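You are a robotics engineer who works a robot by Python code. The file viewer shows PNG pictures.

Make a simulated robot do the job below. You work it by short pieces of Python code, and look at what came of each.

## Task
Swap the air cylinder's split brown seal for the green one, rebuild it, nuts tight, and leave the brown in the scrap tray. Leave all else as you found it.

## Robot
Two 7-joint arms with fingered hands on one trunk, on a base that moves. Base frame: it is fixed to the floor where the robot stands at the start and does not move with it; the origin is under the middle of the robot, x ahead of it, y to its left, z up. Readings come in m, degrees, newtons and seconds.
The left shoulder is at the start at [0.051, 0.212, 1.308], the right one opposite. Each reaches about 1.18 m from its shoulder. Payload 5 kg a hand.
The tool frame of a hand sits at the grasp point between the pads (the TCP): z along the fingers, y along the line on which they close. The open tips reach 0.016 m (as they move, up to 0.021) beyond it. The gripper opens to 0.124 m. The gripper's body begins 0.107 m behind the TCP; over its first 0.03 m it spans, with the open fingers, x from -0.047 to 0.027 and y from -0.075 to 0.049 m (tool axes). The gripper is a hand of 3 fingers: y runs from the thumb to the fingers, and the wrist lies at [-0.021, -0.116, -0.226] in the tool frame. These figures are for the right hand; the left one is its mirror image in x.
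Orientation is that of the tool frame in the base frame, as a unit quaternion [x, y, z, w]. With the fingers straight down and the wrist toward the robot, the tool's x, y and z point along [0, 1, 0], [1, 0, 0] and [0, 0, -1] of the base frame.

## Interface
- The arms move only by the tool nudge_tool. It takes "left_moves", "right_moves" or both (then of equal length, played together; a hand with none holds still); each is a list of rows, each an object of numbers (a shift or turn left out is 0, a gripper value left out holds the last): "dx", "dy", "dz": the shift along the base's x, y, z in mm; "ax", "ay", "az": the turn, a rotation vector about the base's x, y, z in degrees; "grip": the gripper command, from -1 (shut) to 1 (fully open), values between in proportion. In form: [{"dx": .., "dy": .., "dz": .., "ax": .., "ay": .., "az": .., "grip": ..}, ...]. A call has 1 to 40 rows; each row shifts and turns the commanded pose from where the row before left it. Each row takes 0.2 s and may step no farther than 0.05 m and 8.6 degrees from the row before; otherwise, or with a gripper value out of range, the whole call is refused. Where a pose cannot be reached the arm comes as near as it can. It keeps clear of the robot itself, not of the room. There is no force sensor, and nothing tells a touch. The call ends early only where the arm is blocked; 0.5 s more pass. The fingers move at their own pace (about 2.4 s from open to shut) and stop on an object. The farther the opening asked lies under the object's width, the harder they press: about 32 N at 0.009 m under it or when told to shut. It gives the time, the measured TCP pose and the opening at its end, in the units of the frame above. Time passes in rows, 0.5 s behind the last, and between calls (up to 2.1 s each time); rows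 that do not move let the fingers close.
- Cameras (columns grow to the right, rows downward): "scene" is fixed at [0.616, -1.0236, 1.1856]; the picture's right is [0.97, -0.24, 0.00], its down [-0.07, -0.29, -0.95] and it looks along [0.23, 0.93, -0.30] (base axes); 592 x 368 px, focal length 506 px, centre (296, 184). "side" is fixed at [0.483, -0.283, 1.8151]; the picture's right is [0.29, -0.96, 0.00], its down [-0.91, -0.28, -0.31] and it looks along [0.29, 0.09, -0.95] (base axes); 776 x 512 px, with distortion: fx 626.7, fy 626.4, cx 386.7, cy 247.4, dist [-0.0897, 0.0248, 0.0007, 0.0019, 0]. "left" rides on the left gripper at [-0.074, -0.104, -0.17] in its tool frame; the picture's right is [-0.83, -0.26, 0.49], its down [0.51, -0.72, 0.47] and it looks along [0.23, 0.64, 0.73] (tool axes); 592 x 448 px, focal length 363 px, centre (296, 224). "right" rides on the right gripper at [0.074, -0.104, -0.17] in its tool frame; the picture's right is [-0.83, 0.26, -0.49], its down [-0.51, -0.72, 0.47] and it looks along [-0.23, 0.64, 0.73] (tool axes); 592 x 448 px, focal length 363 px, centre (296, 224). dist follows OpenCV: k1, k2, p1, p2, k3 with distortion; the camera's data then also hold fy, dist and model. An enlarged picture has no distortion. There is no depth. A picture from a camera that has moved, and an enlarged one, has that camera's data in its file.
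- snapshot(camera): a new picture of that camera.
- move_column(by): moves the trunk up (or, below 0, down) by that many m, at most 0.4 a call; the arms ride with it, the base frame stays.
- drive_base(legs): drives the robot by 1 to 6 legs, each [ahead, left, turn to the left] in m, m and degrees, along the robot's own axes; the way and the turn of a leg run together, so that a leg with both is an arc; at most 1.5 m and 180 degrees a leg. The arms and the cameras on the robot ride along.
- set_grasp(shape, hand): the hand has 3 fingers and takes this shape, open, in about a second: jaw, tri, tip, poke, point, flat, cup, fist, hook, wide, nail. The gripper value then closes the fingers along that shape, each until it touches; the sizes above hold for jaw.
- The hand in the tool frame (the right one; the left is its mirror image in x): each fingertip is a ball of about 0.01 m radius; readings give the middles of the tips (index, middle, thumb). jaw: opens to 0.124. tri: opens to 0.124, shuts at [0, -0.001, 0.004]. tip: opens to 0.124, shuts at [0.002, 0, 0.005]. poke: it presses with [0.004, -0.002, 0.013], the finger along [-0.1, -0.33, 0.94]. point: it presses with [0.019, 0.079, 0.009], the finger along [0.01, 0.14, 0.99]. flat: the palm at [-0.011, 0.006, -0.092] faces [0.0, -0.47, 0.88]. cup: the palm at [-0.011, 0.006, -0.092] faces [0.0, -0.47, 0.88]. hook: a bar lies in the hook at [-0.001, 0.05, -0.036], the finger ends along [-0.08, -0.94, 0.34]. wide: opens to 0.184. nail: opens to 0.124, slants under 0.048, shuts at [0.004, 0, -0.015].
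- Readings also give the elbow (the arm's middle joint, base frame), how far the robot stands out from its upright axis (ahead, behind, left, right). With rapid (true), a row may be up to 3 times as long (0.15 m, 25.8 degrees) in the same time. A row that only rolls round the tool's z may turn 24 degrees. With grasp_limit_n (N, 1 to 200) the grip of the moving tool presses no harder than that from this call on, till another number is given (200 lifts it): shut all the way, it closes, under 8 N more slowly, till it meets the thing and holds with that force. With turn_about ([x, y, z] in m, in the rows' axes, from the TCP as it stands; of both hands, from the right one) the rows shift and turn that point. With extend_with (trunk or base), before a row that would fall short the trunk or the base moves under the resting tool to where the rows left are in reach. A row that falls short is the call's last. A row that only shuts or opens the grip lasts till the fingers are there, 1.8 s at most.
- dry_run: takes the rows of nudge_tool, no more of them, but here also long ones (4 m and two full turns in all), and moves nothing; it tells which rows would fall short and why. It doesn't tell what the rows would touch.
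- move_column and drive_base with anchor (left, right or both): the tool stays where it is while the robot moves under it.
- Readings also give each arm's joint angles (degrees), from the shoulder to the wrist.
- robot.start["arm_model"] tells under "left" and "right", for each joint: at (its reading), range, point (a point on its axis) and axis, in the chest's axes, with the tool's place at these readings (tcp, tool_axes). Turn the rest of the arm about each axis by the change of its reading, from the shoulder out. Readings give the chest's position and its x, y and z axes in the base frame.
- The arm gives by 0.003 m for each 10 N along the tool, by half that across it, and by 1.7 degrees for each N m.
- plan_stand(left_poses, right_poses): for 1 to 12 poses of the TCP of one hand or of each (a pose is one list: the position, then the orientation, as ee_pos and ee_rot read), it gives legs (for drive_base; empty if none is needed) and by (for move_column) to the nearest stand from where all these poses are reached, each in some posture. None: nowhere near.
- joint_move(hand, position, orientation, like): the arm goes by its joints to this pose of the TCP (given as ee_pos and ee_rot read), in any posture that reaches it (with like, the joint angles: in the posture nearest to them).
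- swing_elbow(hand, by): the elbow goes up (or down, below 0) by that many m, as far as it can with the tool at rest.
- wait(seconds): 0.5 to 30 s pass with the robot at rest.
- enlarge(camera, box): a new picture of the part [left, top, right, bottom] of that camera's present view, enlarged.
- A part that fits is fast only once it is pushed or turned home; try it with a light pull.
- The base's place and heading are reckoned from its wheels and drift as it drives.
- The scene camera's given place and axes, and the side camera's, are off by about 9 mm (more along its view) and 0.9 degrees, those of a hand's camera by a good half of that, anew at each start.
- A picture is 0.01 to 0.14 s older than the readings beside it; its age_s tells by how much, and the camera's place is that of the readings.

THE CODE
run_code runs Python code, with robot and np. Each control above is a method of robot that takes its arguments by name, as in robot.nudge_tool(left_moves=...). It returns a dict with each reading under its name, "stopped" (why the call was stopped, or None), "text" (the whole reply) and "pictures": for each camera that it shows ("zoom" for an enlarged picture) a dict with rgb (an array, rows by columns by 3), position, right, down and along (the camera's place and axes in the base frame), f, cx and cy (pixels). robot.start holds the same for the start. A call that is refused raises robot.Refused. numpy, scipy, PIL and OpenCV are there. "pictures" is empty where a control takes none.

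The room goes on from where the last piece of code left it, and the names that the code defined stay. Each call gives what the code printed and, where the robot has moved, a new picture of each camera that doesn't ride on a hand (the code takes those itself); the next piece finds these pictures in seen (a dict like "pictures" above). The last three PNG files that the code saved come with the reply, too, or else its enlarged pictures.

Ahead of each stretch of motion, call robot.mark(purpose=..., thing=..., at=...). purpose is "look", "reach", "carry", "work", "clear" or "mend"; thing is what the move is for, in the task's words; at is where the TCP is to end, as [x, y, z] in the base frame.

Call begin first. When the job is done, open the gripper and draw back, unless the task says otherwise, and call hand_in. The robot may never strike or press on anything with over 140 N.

Request:
begin()

```text
The code runs in /workdir/runs/start0.
clock: 0.0
left_ee_pos: [0.7419, 0.1867, 1.0743]
left_ee_rot: [0.707, 0.707, 0.0, 0.0]
left_grip_width: 0.1235
left_shape: jaw
left_fingertips: [[-0.0092, 0.0703, 0.0043], [0.0161, 0.0705, 0.0048], [0.0, -0.0711, 0.0022]]
left_joint angles: [73.8, 41.7, -43.1, 111.9, 41.4, -93.3, 46.3]
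left_elbow: [0.3634, 0.5111, 1.1051]
right_ee_pos: [0.5886, -0.4557, 1.0272]
right_ee_rot: [0.707, 0.707, 0.0, 0.0]
right_grip_width: 0.1238
right_shape: jaw
right_fingertips: [[0.0093, 0.0712, 0.0035], [-0.0161, 0.0726, 0.0047], [0.0006, -0.0718, 0.0017]]
right_joint angles: [13.8, 87.3, 0.7, 123.4, 61.3, -56.8, 40.9]
right_elbow: [0.0877, -0.6885, 1.2813]
trunk travel left (down, up): [-0.495, 0.068]
robot x, y, heading: [-0.0011, -0.0, -0.1]
stands out: [0.838, 0.26, 0.607, 0.772]
chest position: [0.0324, -0.0011, 1.3144]
chest axes: [[0.9385, 0.0, -0.3453], [0.0, 1.0, 0.0], [0.3453, 0.0, 0.9385]]
at 0 s; pictures: scene, side
```

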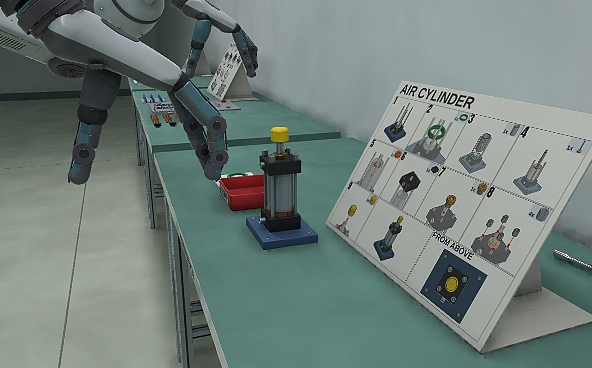

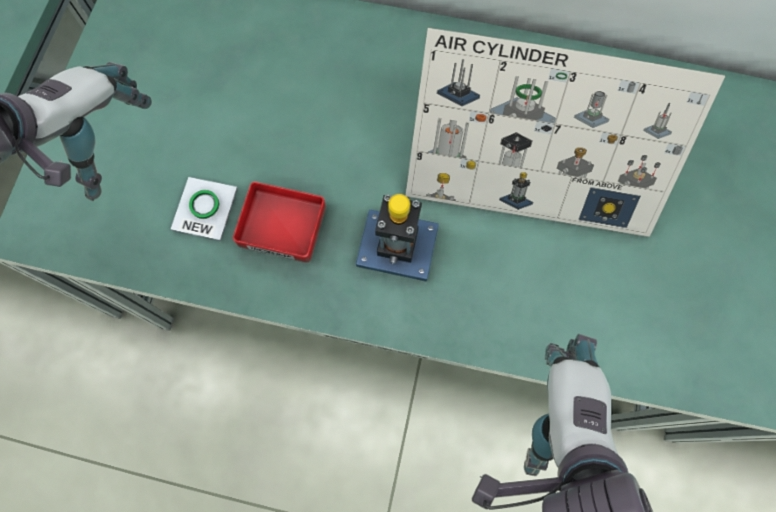

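```python
from PIL import Image
import json
print({k:(v if k not in('pictures','text','arm_model') else '...') for k,v in robot.start.items()})
def save(p,name):
    Image.fromarray(np.asarray(p['rgb']).astype('uint8')).save(name)
r=robot.enlarge(camera='side',box=[400,20,730,245]); print(r['text']); save(r['pictures']['zoom'],'a.png')
r=robot.enlarge(camera='side',box=[335,175,465,290]); save(r['pictures']['zoom'],'b.png')
r=robot.enlarge(camera='scene',box=[225,115,345,260]); save(r['pictures']['zoom'],'c.png')
print({k:v for k,v in r['pictures']['zoom'].items() if k!='rgb'}, r['pictures']['zoom']['rgb'].shape)
```

```text
{'stopped': None, 'text': '...', 'clock': 0.0, 'left_ee_pos': [0.7419, 0.1867, 1.0743], 'left_ee_rot': [0.707, 0.707, 0.0, 0.0], 'left_grip_width': 0.1235, 'left_shape': 'jaw', 'left_fingertips': [[-0.0092, 0.0703, 0.0043], [0.0161, 0.0705, 0.0048], [0.0, -0.0711, 0.0022]], 'left_joint angles': [73.8, 41.7, -43.1, 111.9, 41.4, -93.3, 46.3], 'left_elbow': [0.3634, 0.5111, 1.1051], 'right_ee_pos': [0.5886, -0.4557, 1.0272], 'right_ee_rot': [0.707, 0.707, 0.0, 0.0], 'right_grip_width': 0.1238, 'right_shape': 'jaw', 'right_fingertips': [[0.0093, 0.0712, 0.0035], [-0.0161, 0.0726, 0.0047], [0.0006, -0.0718, 0.0017]], 'right_joint angles': [13.8, 87.3, 0.7, 123.4, 61.3, -56.8, 40.9], 'right_elbow': [0.0877, -0.6885, 1.2813], 'trunk travel left (down, up)': [-0.495, 0.068], 'robot x, y, heading': [-0.0011, -0.0, -0.1], 'stands out': [0.838, 0.26, 0.607, 0.772], 'chest position': [0.0324, -0.0011, 1.3144], 'chest axes': [[0.9385, 0.0, -0.3453], [0.0, 1.0, 0.0], [0.3453, 0.0, 0.9385]], 'pictures': '...', 'arm_model': '...'}
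2.20 times; it has an f, cx and cy of its own
{'position': array([ 0.616 , -1.0236,  1.1856]), 'right': array([ 0.9711, -0.2388,  0.    ]), 'down': array([-0.0717, -0.2916, -0.9539]), 'along': array([ 0.2278,  0.9263, -0.3003]), 'f': 1283.0, 'cx': 323.9, 'cy': 175.1, 'age_s': 0.09} (368, 592, 3)
at 0 s; pictures: a.png, b.png, c.png
```

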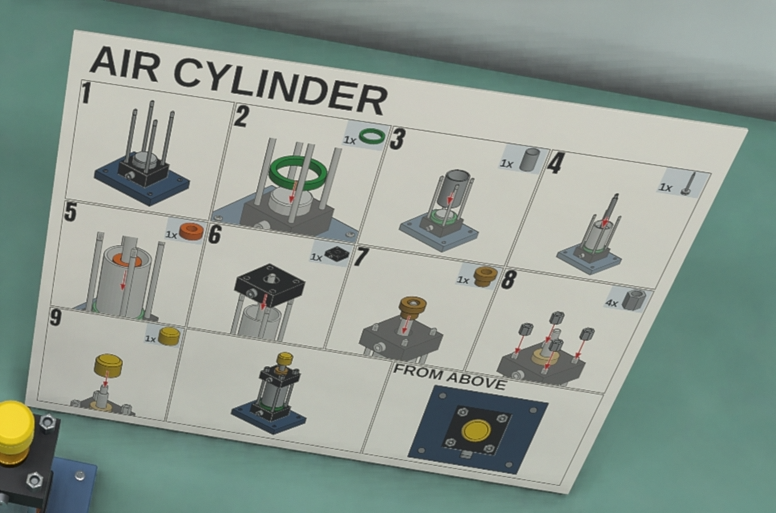

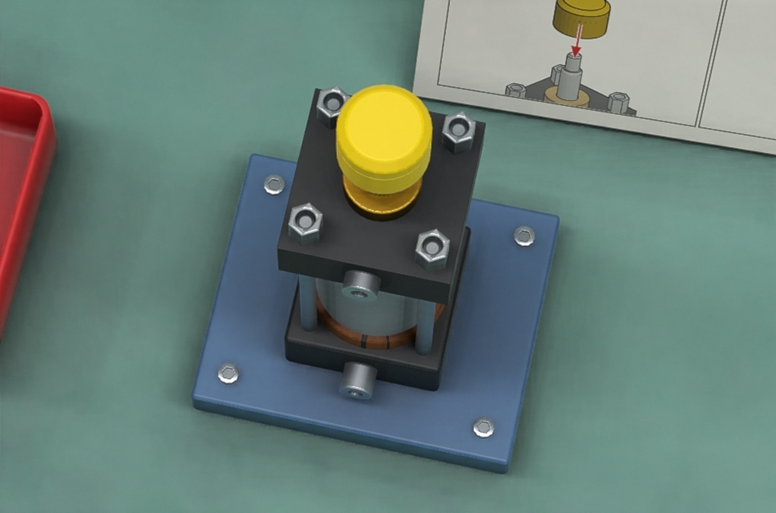

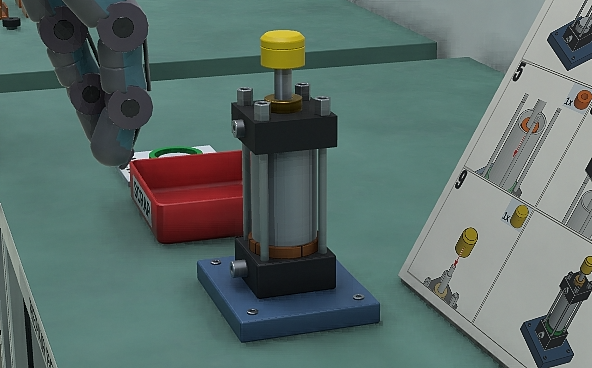

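```python
def zoom(cam,box,name):
    r=robot.enlarge(camera=cam,box=box); p=r['pictures']['zoom']; save(p,name); return p
zoom('side',[420,45,570,145],'a.png')
zoom('side',[560,65,720,170],'b.png')
zoom('side',[405,100,560,205],'c.png')
```

```text
at 0 s; pictures: a.png, b.png, c.png
```

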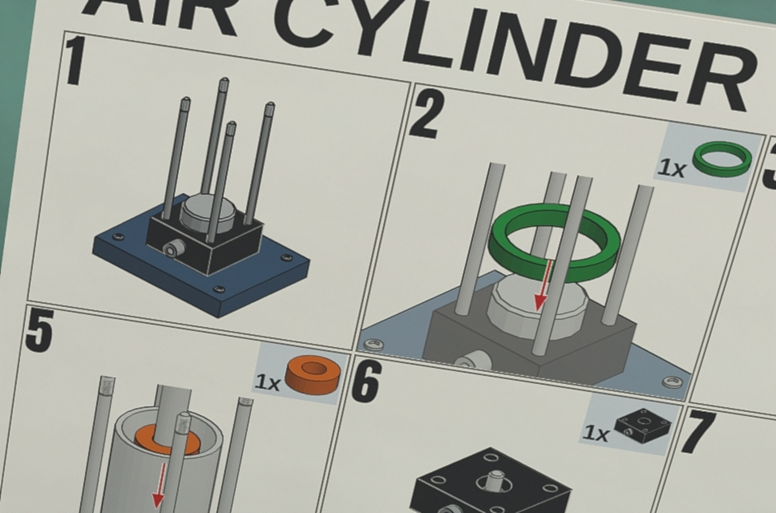

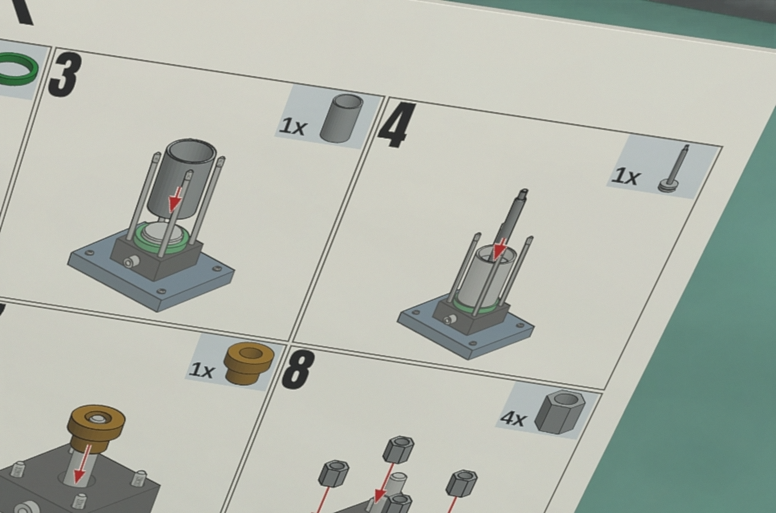

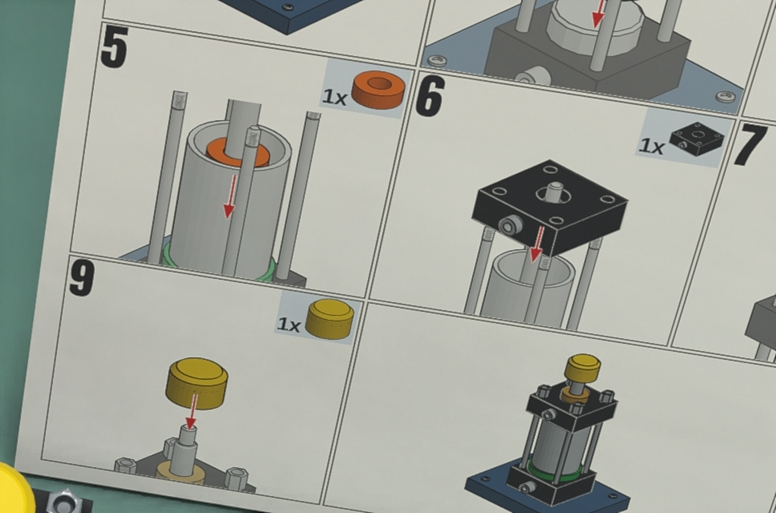

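```python
zoom('side',[540,130,690,235],'a.png')
zoom('scene',[365,95,570,215],'b.png')
zoom('scene',[325,165,550,330],'c.png')
```

```text
at 0 s; pictures: a.png, b.png, c.png
```

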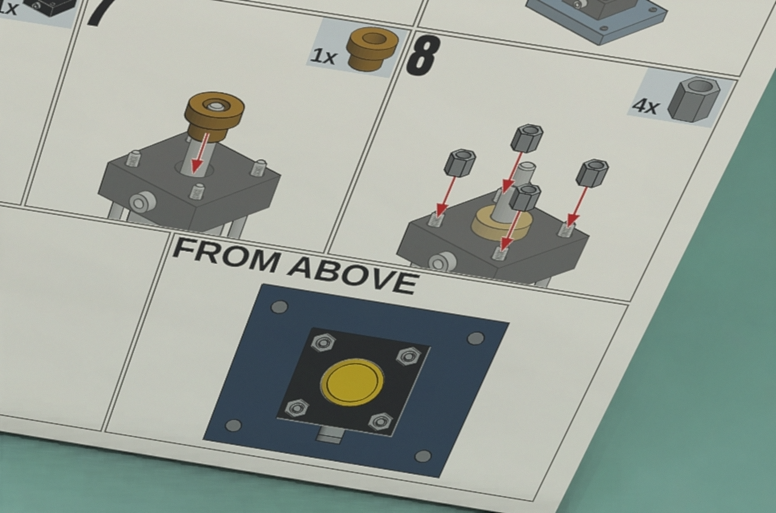

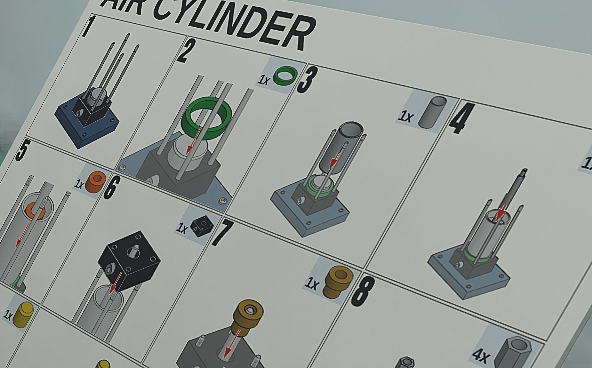

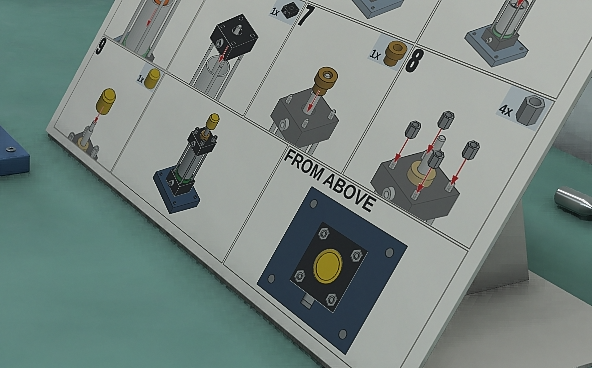

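```python
zs1=zoom('scene',[232,120,331,182],'a.png')
zs2=zoom('scene',[232,190,331,252],'b.png')
zoom('scene',[493,225,592,287],'c.png')
```

```text
at 0 s; pictures: a.png, b.png, c.png
```

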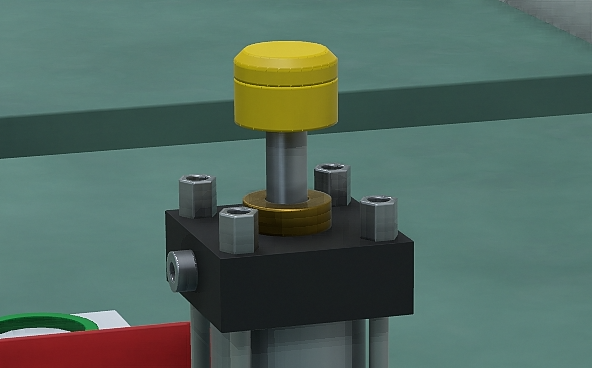

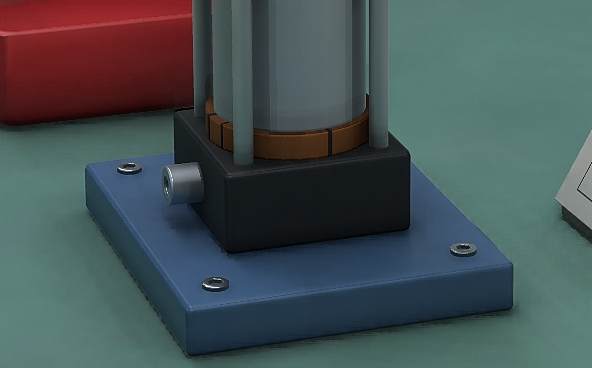

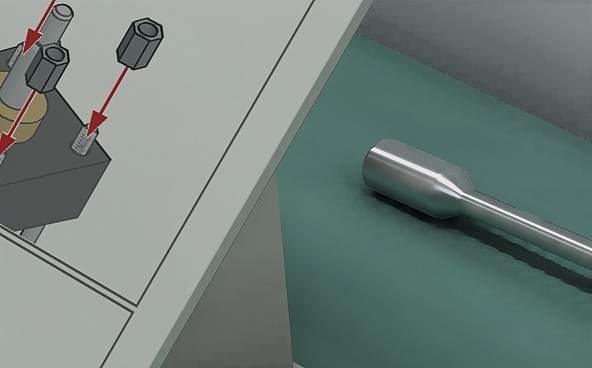

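```python
zoom('side',[160,160,340,280],'a.png')
zoom('scene',[195,150,294,212],'b.png')
print(robot.start['arm_model'])
for c in ['left','right']:
    r=robot.snapshot(camera=c); p=r['pictures'][c]; print({k:v for k,v in p.items() if k!='rgb'})
    if c=='right': save(p,'c.png')
print(robot.start['pictures']['side'].keys())
print({k:v for k,v in robot.start['pictures']['side'].items() if k!='rgb'})
print({k:v for k,v in robot.start['pictures']['scene'].items() if k!='rgb'})
```

```text
{'left': {'at': [73.83, 41.68, -43.08, 111.88, 41.45, -93.27, 46.27], 'range': [[-66.0, 170.0], [-23.0, 147.0], [-147.0, 147.0], [2.0, 144.0], [-164.0, 164.0], [-115.0, 115.0], [-172.0, 172.0]], 'point': [[0.02, 0.1279, 0.0], [0.02, 0.2117, 0.0], [0.1229, 0.3072, -0.0298], [0.3861, 0.5115, -0.0788], [0.4647, 0.4249, 0.0083], [0.5627, 0.2084, 0.1918], [0.6089, 0.2084, 0.162]], 'axis': [[0.0, -1.0, 0.0], [0.2784, 0.0, 0.9605], [-0.7174, -0.6649, 0.2079], [0.2763, -0.5455, -0.7912], [-0.3262, 0.7212, -0.6111], [-0.3913, -0.6915, -0.6072], [-0.8405, -0.0001, 0.5419]], 'slides': [False, False, False, False, False, False, False], 'tcp': [0.7492, 0.187, 0.0201], 'tool_axes': [[-0.0003, 1.0, -0.0002], [0.9386, 0.0004, 0.3451], [0.3451, -0.0001, -0.9386]]}, 'right': {'at': [13.78, 87.26, 0.74, 123.37, 61.33, -56.81, 40.93], 'range': [[-66.0, 170.0], [-23.0, 147.0], [-147.0, 147.0], [2.0, 144.0], [-164.0, 164.0], [-115.0, 115.0], [-172.0, 172.0]], 'point': [[0.02, -0.128, 0.0], [0.02, -0.2117, 0.0], [0.0216, -0.3551, -0.0067], [0.0602, -0.6896, -0.0132], [0.193, -0.642, 0.0235], [0.4339, -0.4772, 0.0941], [0.4802, -0.4772, 0.0643]], 'axis': [[0.0, -1.0, 0.0], [-0.9712, 0.0, -0.2382], [0.0114, -0.9989, -0.0465], [-0.2505, -0.0478, 0.9669], [0.8022, 0.5489, 0.235], [0.3554, -0.7552, 0.5508], [0.8407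, 0.0006, -0.5416]], 'slides': [False, False, False, False, False, False, False], 'tcp': [0.6205, -0.4557, -0.0775], 'tool_axes': [[-0.0008, 1.0, -0.0001], [0.9384, 0.0008, 0.3455], [0.3455, 0.0002, -0.9384]]}}
{'position': array([0.6385, 0.1128, 1.244 ]), 'right': array([-0.2614, -0.8304, -0.492 ]), 'down': array([-0.7211,  0.5069, -0.4724]), 'along': array([ 0.6417,  0.2314, -0.7312]), 'f': 363.1, 'cx': 296.0, 'cy': 224.0, 'age_s': 0.02}
{'position': array([ 0.4831, -0.3806,  1.1995]), 'right': array([ 0.2632, -0.8302,  0.4915]), 'down': array([-0.7206, -0.5079, -0.472 ]), 'along': array([ 0.6414, -0.2299, -0.732 ]), 'f': 363.1, 'cx': 296.0, 'cy': 224.0, 'age_s': 0.028}
dict_keys(['position', 'right', 'down', 'along', 'f', 'cx', 'cy', 'fy', 'dist', 'model', 'age_s', 'rgb'])
{'position': array([ 0.483 , -0.283 ,  1.8151]), 'right': array([ 0.2913, -0.9566,  0.    ]), 'down': array([-0.9107, -0.2773, -0.306 ]), 'along': array([ 0.2928,  0.0891, -0.952 ]), 'f': 626.7, 'cx': 386.7, 'cy': 247.4, 'fy': 626.4, 'dist': array([-0.0897,  0.0248,  0.0007,  0.0019,  0.    ]), 'model': 'radial', 'age_s': 0.062}
{'position': array([ 0.616 , -1.0236,  1.1856]), 'right': array([ 0.9711, -0.2388,  0.    ]), 'down': array([-0.0717, -0.2916, -0.9539]), 'along': array([ 0.2278,  0.9263, -0.3003]), 'f': 505.5, 'cx': 296.0, 'cy': 184.0, 'age_s': 0.09}
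at 0 s; pictures: a.png, b.png, c.png
```

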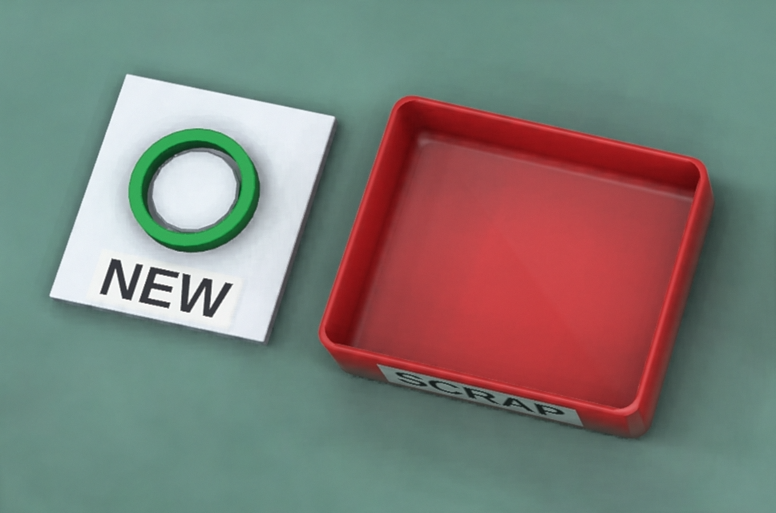

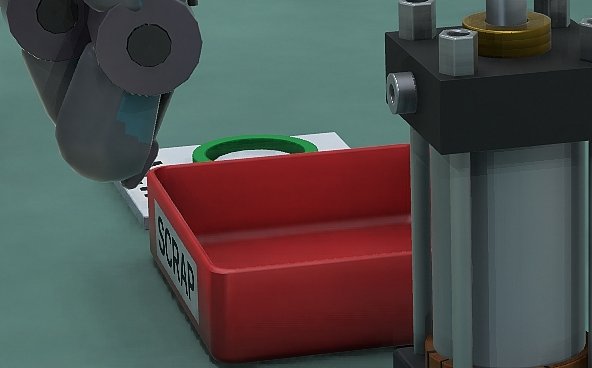

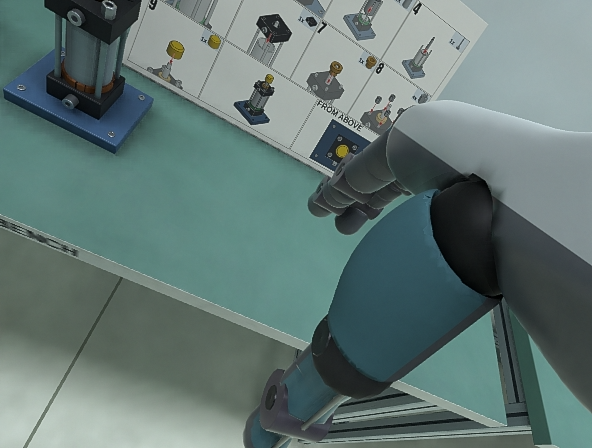

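```python
import cv2
from scipy.spatial.transform import Rotation as Rot
from scipy.optimize import least_squares
np.set_printoptions(precision=4,suppress=True)
def ray(p,u,v):
    if 'dist' in p and p.get('dist') is not None and np.any(p['dist']):
        K=np.array([[p['f'],0,p['cx']],[0,p.get('fy',p['f']),p['cy']],[0,0,1]])
        x,y=cv2.undistortPoints(np.array([[[u,v]]],float),K,np.array(p['dist']))[0,0]
    else:
        x=(u-p['cx'])/p['f']; y=(v-p['cy'])/p['f']
    d=np.array(p['along'])+x*np.array(p['right'])+y*np.array(p['down'])
    return np.array(p['position'],float),d/np.linalg.norm(d)
def proj(p,X):
    X=np.atleast_2d(X)-np.array(p['position'])
    c=np.stack([X@p['right'],X@p['down'],X@p['along']],1)
    if 'dist' in p and p.get('dist') is not None and np.any(p['dist']):
        K=np.array([[p['f'],0,p['cx']],[0,p.get('fy',p['f']),p['cy']],[0,0,1]])
        return cv2.projectPoints(c,np.zeros(3),np.zeros(3),K,np.array(p['dist']))[0][:,0]
    return np.stack([p['cx']+p['f']*c[:,0]/c[:,2],p['cy']+p['f']*c[:,1]/c[:,2]],1)
def tri(*rays):
    A=np.zeros((3,3));b=np.zeros(3)
    for o,d in rays:
        M=np.eye(3)-np.outer(d,d);A+=M;b+=M@o
    X=np.linalg.solve(A,b)
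    return X,[round(float(np.linalg.norm(np.cross(X-o,d)))*1000,1) for o,d in rays]
def onz(p,u,v,z):
    o,d=ray(p,u,v); return o+d*(z-o[2])/d[2]
zd1=zoom('side',[335,175,465,290],'a.png')
print({k:v for k,v in zd1.items() if k!='rgb'})
pts={'knobtop':((384,127),zs1,(286,48)),'nutFL':((305,220),zs1,(197,179)),'nutFR':((433,245),zs1,(238,211)),'nutBR':((459,128),zs1,(379,200)),'nutBL':((333,101),zs1,(332,168)),
'scrFL':((228,373),zs2,(129,167)),'scrFR':((483,427),zs2,(215,283)),'scrBR':((524,236),zs2,(462,248)),'plateFRtop':((507,464),zs2,(187,311)),'plateBRtop':((559,216),zs2,(513,263)),'plateFLtop':((193,398),zs2,(86,165)),
'headFR':((451,283),zs1,(220,259)),'headFL':((279,248),zs1,(165,211)),'headBR':((485,123),zs1,(413,241))}
for k,(a,z,b) in pts.items():
    print(k,*tri(ray(zd1,*a),ray(z,*b)))
r=robot.snapshot(camera='left'); save(r['pictures']['left'],'b.png')
zr=zoom('right',[0,0,210,160],'c.png')
```

```text
{'position': array([ 0.483 , -0.283 ,  1.8151]), 'right': array([ 0.2913, -0.9566,  0.    ]), 'down': array([-0.9107, -0.2773, -0.306 ]), 'along': array([ 0.2928,  0.0891, -0.952 ]), 'f': 2788.8, 'cx': 328.7, 'cy': 323.0, 'age_s': 0.062}
knobtop [ 0.7906 -0.2064  1.0214] [1.6, 1.6]
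nutFL [ 0.7683 -0.1875  0.9804] [2.1, 2.1]
nutFR [ 0.7721 -0.2288  0.9808] [1.9, 1.9]
nutBR [ 0.813  -0.2256  0.9807] [1.7, 1.7]
nutBL [ 0.8095 -0.1841  0.9807] [2.3, 2.3]
scrFL [ 0.7493 -0.1631  0.8475] [2.4, 2.4]
scrFR [ 0.7576 -0.257   0.8472] [1.5, 1.5]
scrBR [ 0.8315 -0.2513  0.8482] [1.9, 1.9]
plateFRtop [ 0.7475 -0.269   0.8449] [1.6, 1.6]
plateBRtop [ 0.8437 -0.2614  0.8464] [1.7, 1.7]
plateFLtop [ 0.7372 -0.1536  0.8457] [2.3, 2.3]
headFR [ 0.7653 -0.2372  0.9696] [1.9, 1.9]
headFL [ 0.7601 -0.1811  0.9699] [2.3, 2.3]
headBR [ 0.8213 -0.2325  0.97  ] [1.8, 1.8]
at 0 s; pictures: a.png, b.png, c.png
```

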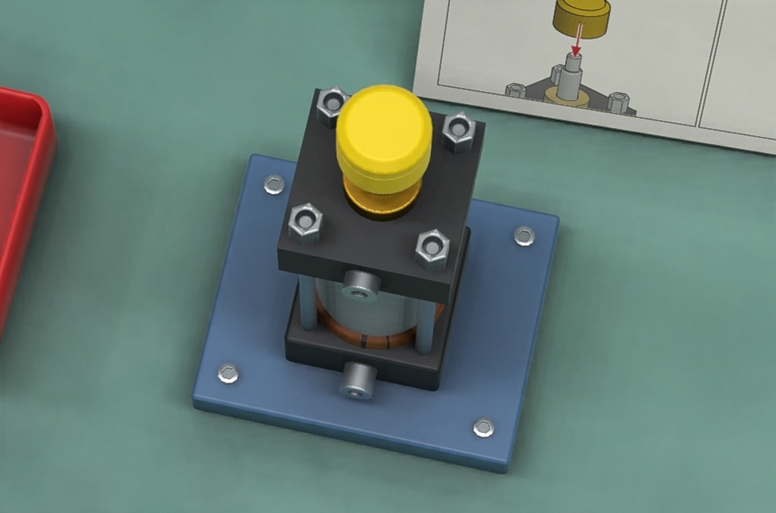

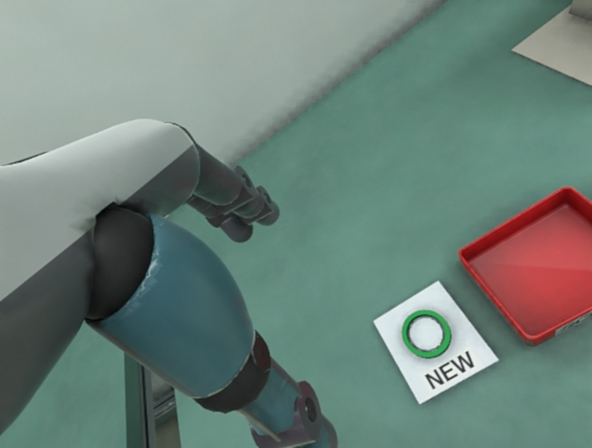

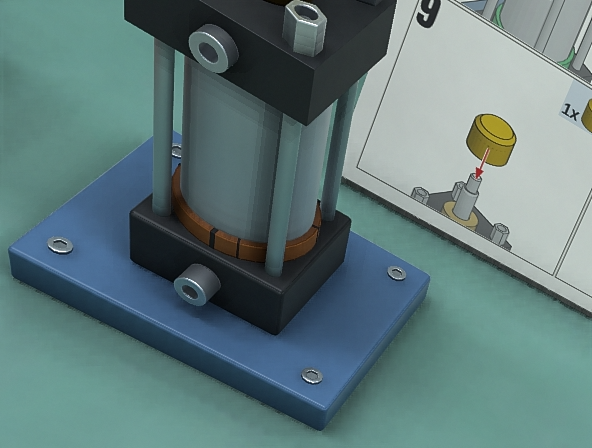

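```python
zoom('scene',[40,20,290,200],'a.png')
zoom('side',[460,320,700,510],'b.png')
zoom('side',[0,50,200,210],'c.png')
for sgn in (1,-1):
    rows=[dict(dx=202,dy=249,dz=0),dict(dz=-50)]+[dict(az=sgn*15) for i in range(20)]
    r=robot.dry_run(right_moves=rows); print(r['text'])
print(r.keys())
```

```text
right hand would fall short: row 17, 18, 19, 20, 21, 22 (row 17: joint 6, 7 at its end (1 is at the shoulder); short by 0.002 m and 16.0 degrees; another posture of the arm reaches the last pose; with extend_with the robot looks for a place from which the rows are in reach)
right fingertips at the last pose, as now bent (base frame): [[0.833, -0.264, 0.974], [0.812, -0.277, 0.973], [0.754, -0.144, 0.976]]
right hand would fall short: row 12, 13, 14, 15, 16, 17, 18, 19, 20, 21, 22 (row 12: joint 3, 7 at its end (1 is at the shoulder); short by 0.002 m and 4.0 degrees; another posture of the arm reaches the last pose; with extend_with the robot looks for a place from which the rows are in reach)
right fingertips at the last pose, as now bent (base frame): [[0.818, -0.141, 0.974], [0.84, -0.152, 0.973], [0.754, -0.269, 0.976]]
dict_keys(['stopped', 'text', 'right hand would fall short', 'right fingertips at the last pose, as now bent (base frame)', 'pictures'])
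at 0 s; pictures: scene, side, a.png, b.png, c.png
```

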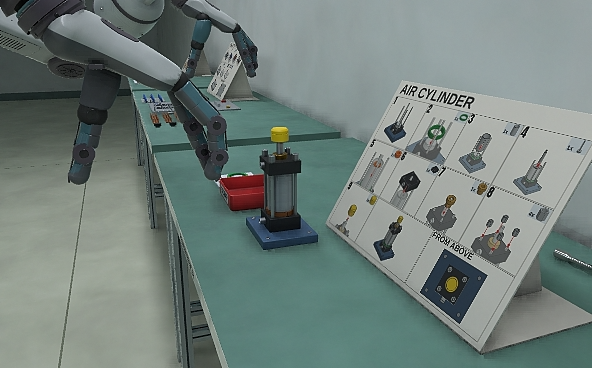

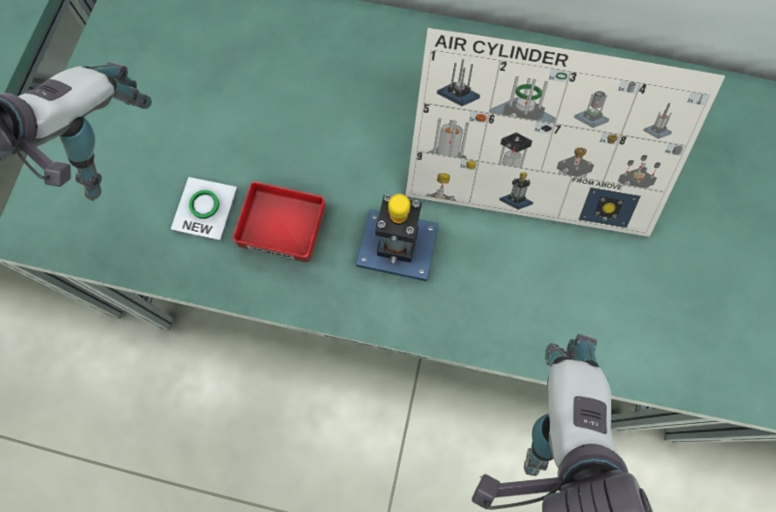

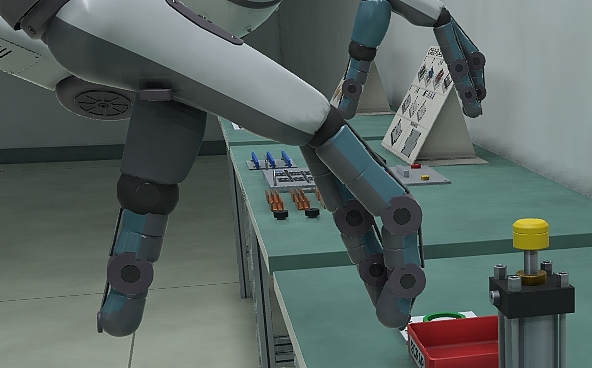

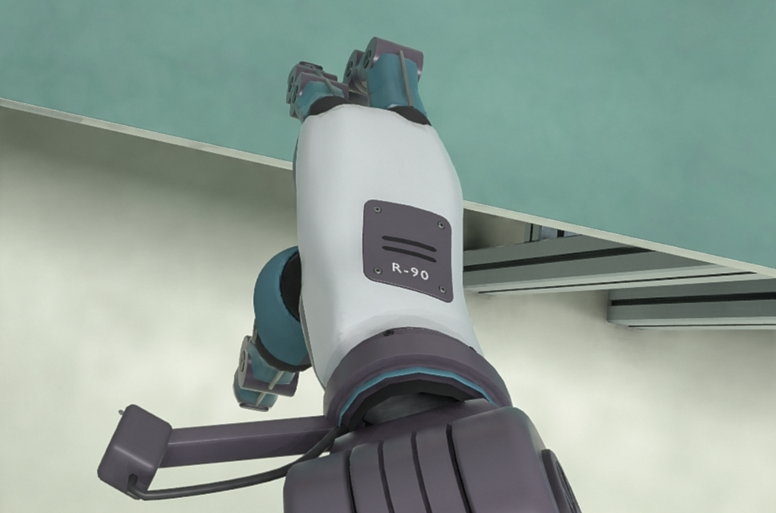

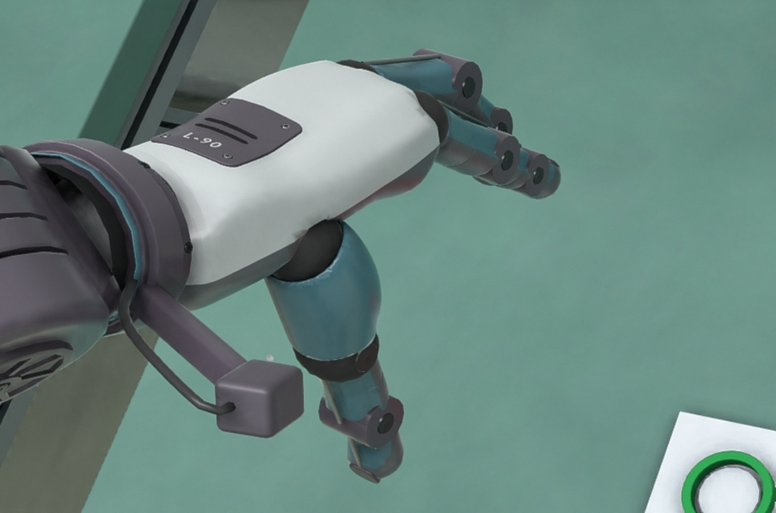

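```python
S0=robot.start['pictures']['side']; C0=robot.start['pictures']['scene']
print('boardBL',*tri(ray(S0,406,194),ray(C0,326,224)))
print('boardBR',*tri(ray(S0,650,236),ray(C0,480,351)))
print('boardTL',*tri(ray(S0,427,28),ray(C0,402,80)))
print('plate bottom FR',*tri(ray(zd1,505,473),ray(zs2,187,355)))
for uv in [(0,262),(390,348),(776,431)]: print('edge',onz(S0,*uv,0.833))
print('green',onz(S0,204,204,0.842))
for uv in [(251,183),(326,196),(310,256),(234,239)]: print('tray',onz(S0,*uv,0.862))
C=np.array([0.7907,-0.2065])
def zat(p,u,v,xy):
    o,d=ray(p,u,v); t=((np.array(xy)-o[:2])@d[:2])/(d[:2]@d[:2]); return o+t*d
dirv=C-C0['position'][:2]; dirv/=np.linalg.norm(dirv)
for n,(z,u,v,r) in dict(knobtop=(zs1,286,48,0),knobchamf=(zs1,286,68,.0135),groove=(zs1,286,85,.0135),knobbot=(zs1,287,132,.0135),bushtop=(zs1,288,211,.0115),bushbot=(zs1,288,235,.0115),sealtop=(zs2,288,134,.0235),sealbot=(zs2,288,159,.0235)).items():
    print(n,zat(z,u,v,C-dirv*r))
print('head bottom',zat(zs1,221,333,(0.7653,-0.2372)), 'base top',zat(zs2,227,175,(0.7653,-0.2372)), 'base bot',zat(zs2,228,252,(0.7653,-0.2372)))
def wid(p,u0,u1,v,xy): return np.linalg.norm(zat(p,u0,v,xy)-zat(p,u1,v,xy))
print('knob',wid(zs1,234,339,100,C),'rod',wid(zs1,266,307,160,C),'bush',wid(zs1,243,332,205,C),'barrel',wid(zs2,212,366,60,C),'tie',wid(zs2,232,252,60,(0.7721,-0.2288)),'nut',wid(zs1,219,258,230,(0.7721,-0.2288)))
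print('nut bottom',zat(zs1,238,254,np.array([0.7721,-0.2288])-dirv*.005))
print('green OD',np.linalg.norm(onz(S0,189,204,0.842)-onz(S0,219,204,0.842)))
```

```text
boardBL [ 0.8803 -0.1946  0.8363] [3.6, 3.6]
boardBR [ 0.9299 -0.6056  0.8394] [0.2, 0.2]
boardTL [ 1.023  -0.175   1.0927] [2.8, 2.8]
plate bottom FR [ 0.7474 -0.269   0.8317] [1.8, 1.8]
edge [0.5696 0.4285 0.833 ]
edge [ 0.628  -0.2443  0.833 ]
edge [ 0.6744 -0.857   0.833 ]
green [0.7662 0.125  0.842 ]
tray [0.8181 0.0549 0.862 ]
tray [ 0.832  -0.0724  0.862 ]
tray [ 0.7268 -0.0811  0.862 ]
tray [0.718  0.0463 0.862 ]
knobtop [ 0.7891 -0.2062  1.0208]
knobchamf [ 0.7863 -0.2194  1.0178]
groove [ 0.7862 -0.2194  1.013 ]
knobbot [ 0.7864 -0.2194  0.9997]
bushtop [ 0.7869 -0.2174  0.9764]
bushbot [ 0.7868 -0.2174  0.9694]
sealtop [ 0.7834 -0.229   0.8788]
sealbot [ 0.7834 -0.229   0.871 ]
head bottom [ 0.7634 -0.2368  0.9477] base top [ 0.7639 -0.2369  0.8709] base bot [ 0.7638 -0.2369  0.8472]
knob 0.0297386721577341 rod 0.011686740680375514 bush 0.02548212591992578 barrel 0.04533434892963295 tie 0.005704168449847222 nut 0.010839990069221482
nut bottom [ 0.7692 -0.2333  0.9691]
green OD 0.05142862131254528
at 0 s; pictures: none, as the robot has not moved
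```

```python
for i in range(2):
    r=robot.snapshot(camera='right'); print(r['text']); print({k:v for k,v in r.items() if k not in('pictures','text')}); print({k:v for k,v in r['pictures']['right'].items() if k!='rgb'})
import os; print(os.listdir('.'))
help(robot.nudge_tool)
```

```text
taken
{'stopped': None, 'taken': ''}
{'position': array([ 0.4831, -0.3806,  1.1995]), 'right': array([ 0.2632, -0.8302,  0.4915]), 'down': array([-0.7206, -0.5079, -0.472 ]), 'along': array([ 0.6414, -0.2299, -0.732 ]), 'f': 363.1, 'cx': 296.0, 'cy': 224.0, 'age_s': 0.028}
taken
{'stopped': None, 'taken': ''}
{'position': array([ 0.4831, -0.3806,  1.1995]), 'right': array([ 0.2632, -0.8302,  0.4915]), 'down': array([-0.7206, -0.5079, -0.472 ]), 'along': array([ 0.6414, -0.2299, -0.732 ]), 'f': 363.1, 'cx': 296.0, 'cy': 224.0, 'age_s': 0.028}
['now.json', '.link', '.new', 'a.png', '.mark', 'c.png', '.shown', 'printed.txt', 'pics', 'b.png']
Help on function call in module __main__:

call(**given)
at 0 s; pictures: none, as the robot has not moved
```

```python
R0=Rot.from_matrix(np.array([[0,1,0],[1,0,0],[0,0,-1]]).T)
def RY(psi,tx=0,ty=0):
    # yaw psi about the vertical; tx,ty: tilts about the tool's own x and y
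    return Rot.from_euler('z',psi,degrees=True)*R0*Rot.from_rotvec([tx,ty,0],degrees=True)
ST={'right':dict(p=np.array(robot.start['right_ee_pos']),R=Rot.from_quat(robot.start['right_ee_rot']),g=1.0),
    'left':dict(p=np.array(robot.start['left_ee_pos']),R=Rot.from_quat(robot.start['left_ee_rot']),g=1.0)}
LAST=[robot.start]
def yawof(R):
    y=R.apply([0,1,0]); return np.degrees(np.arctan2(y[1],y[0]))
def rep(r,h='right'):
    LAST[0]=r
    R=Rot.from_quat(r[h+'_ee_rot']); p=np.array(r[h+'_ee_pos'])
    print(f"t={r['clock']:.1f} pos={p} err_mm={(p-ST[h]['p'])*1000} yaw={yawof(R):.1f} roterr={(R*ST[h]['R'].inv()).as_rotvec(degrees=True).round(2)} w={r[h+'_grip_width']} stopped={r['stopped']}")
    print('   tips',(np.array(r[h+'_fingertips'])*1000).round(1).tolist())
def mkrows(wps,h='right'):
    # wps: dicts with p,R,g (any may be left out), v (mm a row), w (deg a row), n (rows at least)
    s=dict(ST[h]); rows=[]
    for w in wps:
        p=np.array(w.get('p',s['p']),float); R=w.get('R',s['R']); g=w.get('g',s['g'])
        if 'd' in w: p=s['p']+np.array(w['d'],float)
        dp=(p-s['p'])*1000; rv=(R*s['R'].inv()).as_rotvec(degrees=True)
        if 'az' in w: rv=np.array([0,0,float(w['az'])]); R=Rot.from_rotvec(rv,degrees=True)*s['R']
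        n=max(w.get('n',1),int(np.ceil(np.linalg.norm(dp)/w.get('v',35)-1e-6)),int(np.ceil(np.linalg.norm(rv)/w.get('w',8.4)-1e-6)))
        for i in range(n):
            row=dict(dx=dp[0]/n,dy=dp[1]/n,dz=dp[2]/n,ax=rv[0]/n,ay=rv[1]/n,az=rv[2]/n)
            row={k:float(v) for k,v in row.items()}
            if 'g' in w: row['grip']=float(g)
            rows.append(row)
        s=dict(p=p,R=R,g=g)
    return rows,s
def go(*wps,h='right',quiet=False,**kw):
    rows,s=mkrows(wps,h)
    assert len(rows)<=40,len(rows)
    r=robot.nudge_tool(**{h+'_moves':rows},**kw); ST[h]=s; LAST[0]=r
    if not quiet or r['stopped']: rep(r,h)
    if r['stopped']: print(r['text'])
    return r
def dry(*wps,h='right'):
    rows,s=mkrows([dict(w,v=1000,w=w.get('w',30)) for w in wps],h); r=robot.dry_run(**{h+'_moves':rows}); print(r['text'])
def G(w): return float(np.clip(2*w/0.124-1,-1,1))
VIEWS={}
def view(name,cam,box=None,fn=None):
    if box is None: p=robot.snapshot(camera=cam)['pictures'][cam]
    else: p=robot.enlarge(camera=cam,box=[int(round(b)) for b in box])['pictures']['zoom']
    p=dict(p); p['cam']=cam; p['r']={k:v for k,v in LAST[0].items() if k not in('pictures','text','arm_model')}
    VIEWS[name]=p
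    if fn: save(p,fn)
    return p
for n,p,c in [('zd1',zd1,'side'),('zs1',zs1,'scene'),('zs2',zs2,'scene'),('zr',zr,'right')]:
    VIEWS[n]=dict(p,cam=c,r={k:v for k,v in robot.start.items() if k not in('pictures','text','arm_model')})
# fingertips in the fixed cameras at the start, for calibration
view('tipsR_scene0','scene',[60,110,250,200],'a.png')
view('tipsL_side0','side',[60,70,200,210],'b.png')
view('tipsL_scene0','scene',[170,20,280,90])
view('tipsR_side0','side',[500,325,630,490])
robot.mark(purpose='reach',thing='yellow knob',at=[0.791,-0.206,1.008])
r=robot.set_grasp(shape='tip',hand='right'); print(r['text']); rep(r)
r=go(dict(p=[0.69,-0.29,1.06],R=RY(15),g=G(0.07)))
print(r['text'])
p=view('h1','right',None,'c.png'); print({k:v for k,v in p.items() if k not in('rgb','r')})
```

```text
clock: 0.9
left_ee_pos: [0.7419, 0.1867, 1.0744]
left_ee_rot: [0.707, 0.707, 0.0, 0.0]
left_grip_width: 0.1235
left_shape: jaw
left_fingertips: [[-0.0092, 0.0703, 0.0043], [0.0161, 0.0705, 0.0048], [0.0, -0.0711, 0.0022]]
left_joint angles: [73.8, 41.7, -43.1, 111.9, 41.4, -93.3, 46.3]
left_elbow: [0.3634, 0.5111, 1.1051]
right_ee_pos: [0.5886, -0.4557, 1.0272]
right_ee_rot: [0.707, 0.707, 0.0, 0.0]
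right_grip_width: 0.1189
right_shape: tip
right_fingertips: [[0.0014, 0.0665, 0.0034], [-0.0124, -0.0042, -0.0509], [0.0006, -0.0718, 0.0017]]
right_joint angles: [13.8, 87.3, 0.8, 123.4, 61.3, -56.8, 40.9]
right_elbow: [0.0877, -0.6885, 1.2813]
trunk travel left (down, up): [-0.495, 0.068]
robot x, y, heading: [-0.0011, -0.0, -0.1]
stands out: [0.838, 0.26, 0.607, 0.772]
chest position: [0.0323, -0.0011, 1.3144]
chest axes: [[0.9385, 0.0, -0.3453], [0.0, 1.0, 0.0], [0.3453, 0.0, 0.9385]]
t=0.9 pos=[ 0.5886 -0.4557  1.0272] err_mm=[0. 0. 0.] yaw=0.0 roterr=[0. 0. 0.] w=0.1189 stopped=None
   tips [[1.4, 66.5, 3.4], [-12.4, -4.2, -50.9], [0.6, -71.8, 1.7]]
t=3.1 pos=[ 0.6892 -0.2906  1.0596] err_mm=[-0.8 -0.6 -0.4] yaw=15.0 roterr=[-0.2   0.3   0.02] w=0.0694 stopped=None
   tips [[0.0, 44.8, 4.3], [-12.8, -3.4, -56.7], [-0.2, -45.9, 3.8]]
clock: 3.1
left_ee_pos: [0.7424, 0.1868, 1.0751]
left_ee_rot: [0.707, 0.707, 0.0, 0.0]
left_grip_width: 0.1235
left_shape: jaw
left_fingertips: [[-0.0092, 0.0703, 0.0043], [0.0161, 0.0705, 0.0048], [0.0, -0.0711, 0.0022]]
left_joint angles: [74.0, 41.7, -43.0, 111.9, 41.5, -93.4, 46.3]
left_elbow: [0.3682, 0.5116, 1.1048]
right_ee_pos: [0.6892, -0.2906, 1.0596]
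right_ee_rot: [0.609, 0.794, -0.003, -0.001]
right_grip_width: 0.0694
right_shape: tip
right_fingertips: [[0.0, 0.0448, 0.0043], [-0.0128, -0.0034, -0.0567], [-0.0002, -0.0459, 0.0038]]
right_joint angles: [59.3, 52.6, -26.7, 116.3, 54.3, -84.4, 24.0]
right_elbow: [0.267, -0.5825, 1.0924]
right joints allow a turn about the tool's z of: [130.0, -200.0]
trunk travel left (down, up): [-0.495, 0.068]
robot x, y, heading: [-0.0011, -0.0, -0.1]
stands out: [0.838, 0.26, 0.606, 0.68]
chest position: [0.0321, -0.0012, 1.3145]
chest axes: [[0.9379, 0.0001, -0.3469], [0.0001, 1.0, 0.0004], [0.3469, -0.0004, 0.9379]]
{'position': array([ 0.571 , -0.2455,  1.2301]), 'right': array([ 0.4708, -0.7318,  0.4927]), 'down': array([-0.5667, -0.6789, -0.467 ]), 'along': array([ 0.6763, -0.0594, -0.7343]), 'f': 363.1, 'cx': 296.0, 'cy': 224.0, 'age_s': 0.022, 'cam': 'right'}
at 3 s; pictures: scene, side, a.png, b.png, c.png
```

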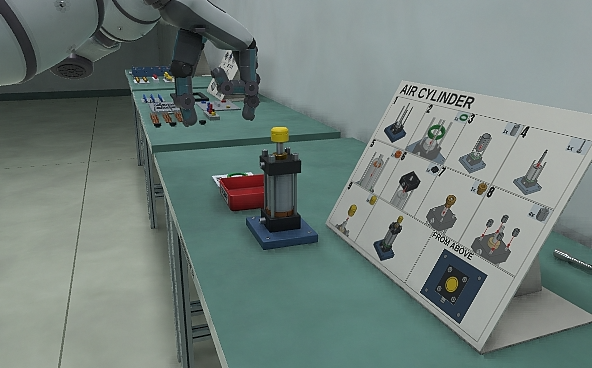

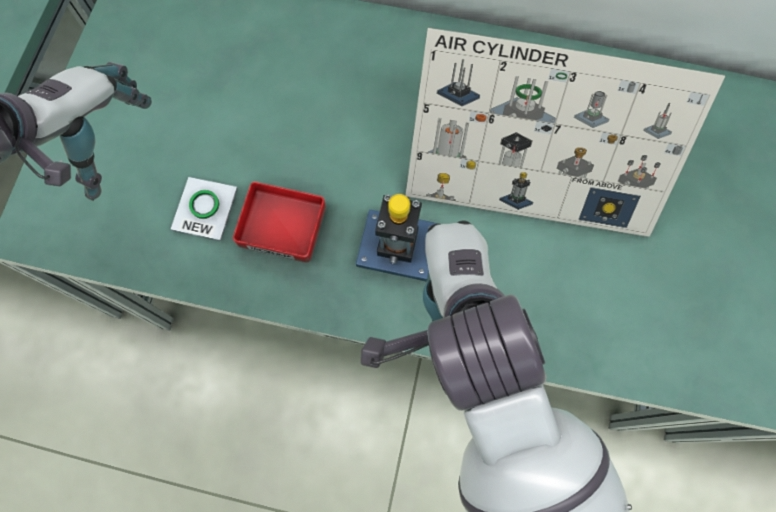

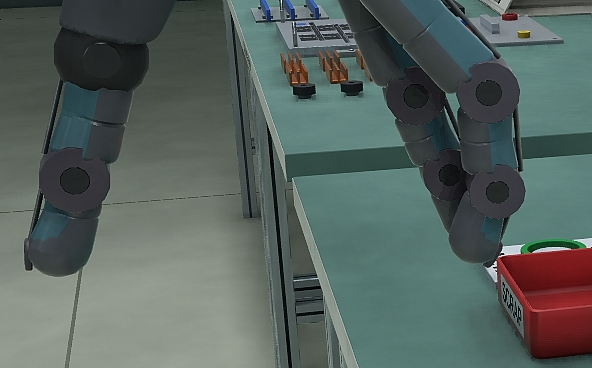

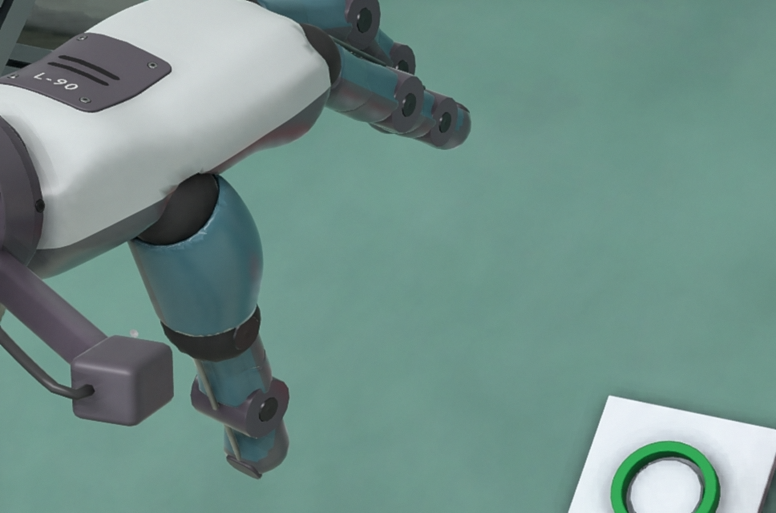

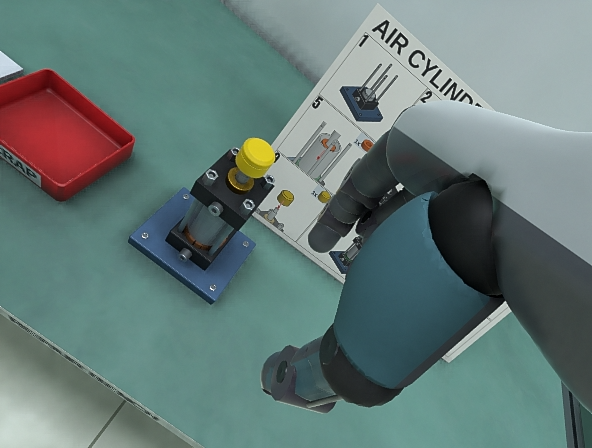

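```python
def camtool(p,h='right'):
    R=Rot.from_quat(p['r'][h+'_ee_rot']); t=np.array(p['r'][h+'_ee_pos'])
    M=np.array([p['right'],p['down'],p['along']]).T
    return R.inv().apply(np.array(p['position'])-t), (R.inv()*Rot.from_matrix(M)).as_rotvec(degrees=True)
print(camtool(VIEWS['zr'])); print(camtool(VIEWS['h1']))
view('h1a','right',[175,130,295,220],'a.png')
view('h1b','right',[115,185,275,306],'b.png')
view('tipsR_scene1','scene',[150,10,290,130],'c.png')
```

```text
(array([ 0.0751, -0.1055, -0.1723]), array([-31.6661,  48.8753, 144.1044]))
(array([ 0.0738, -0.1035, -0.17  ]), array([-31.7815,  48.9397, 144.0949]))
at 3 s; pictures: a.png, b.png, c.png
```

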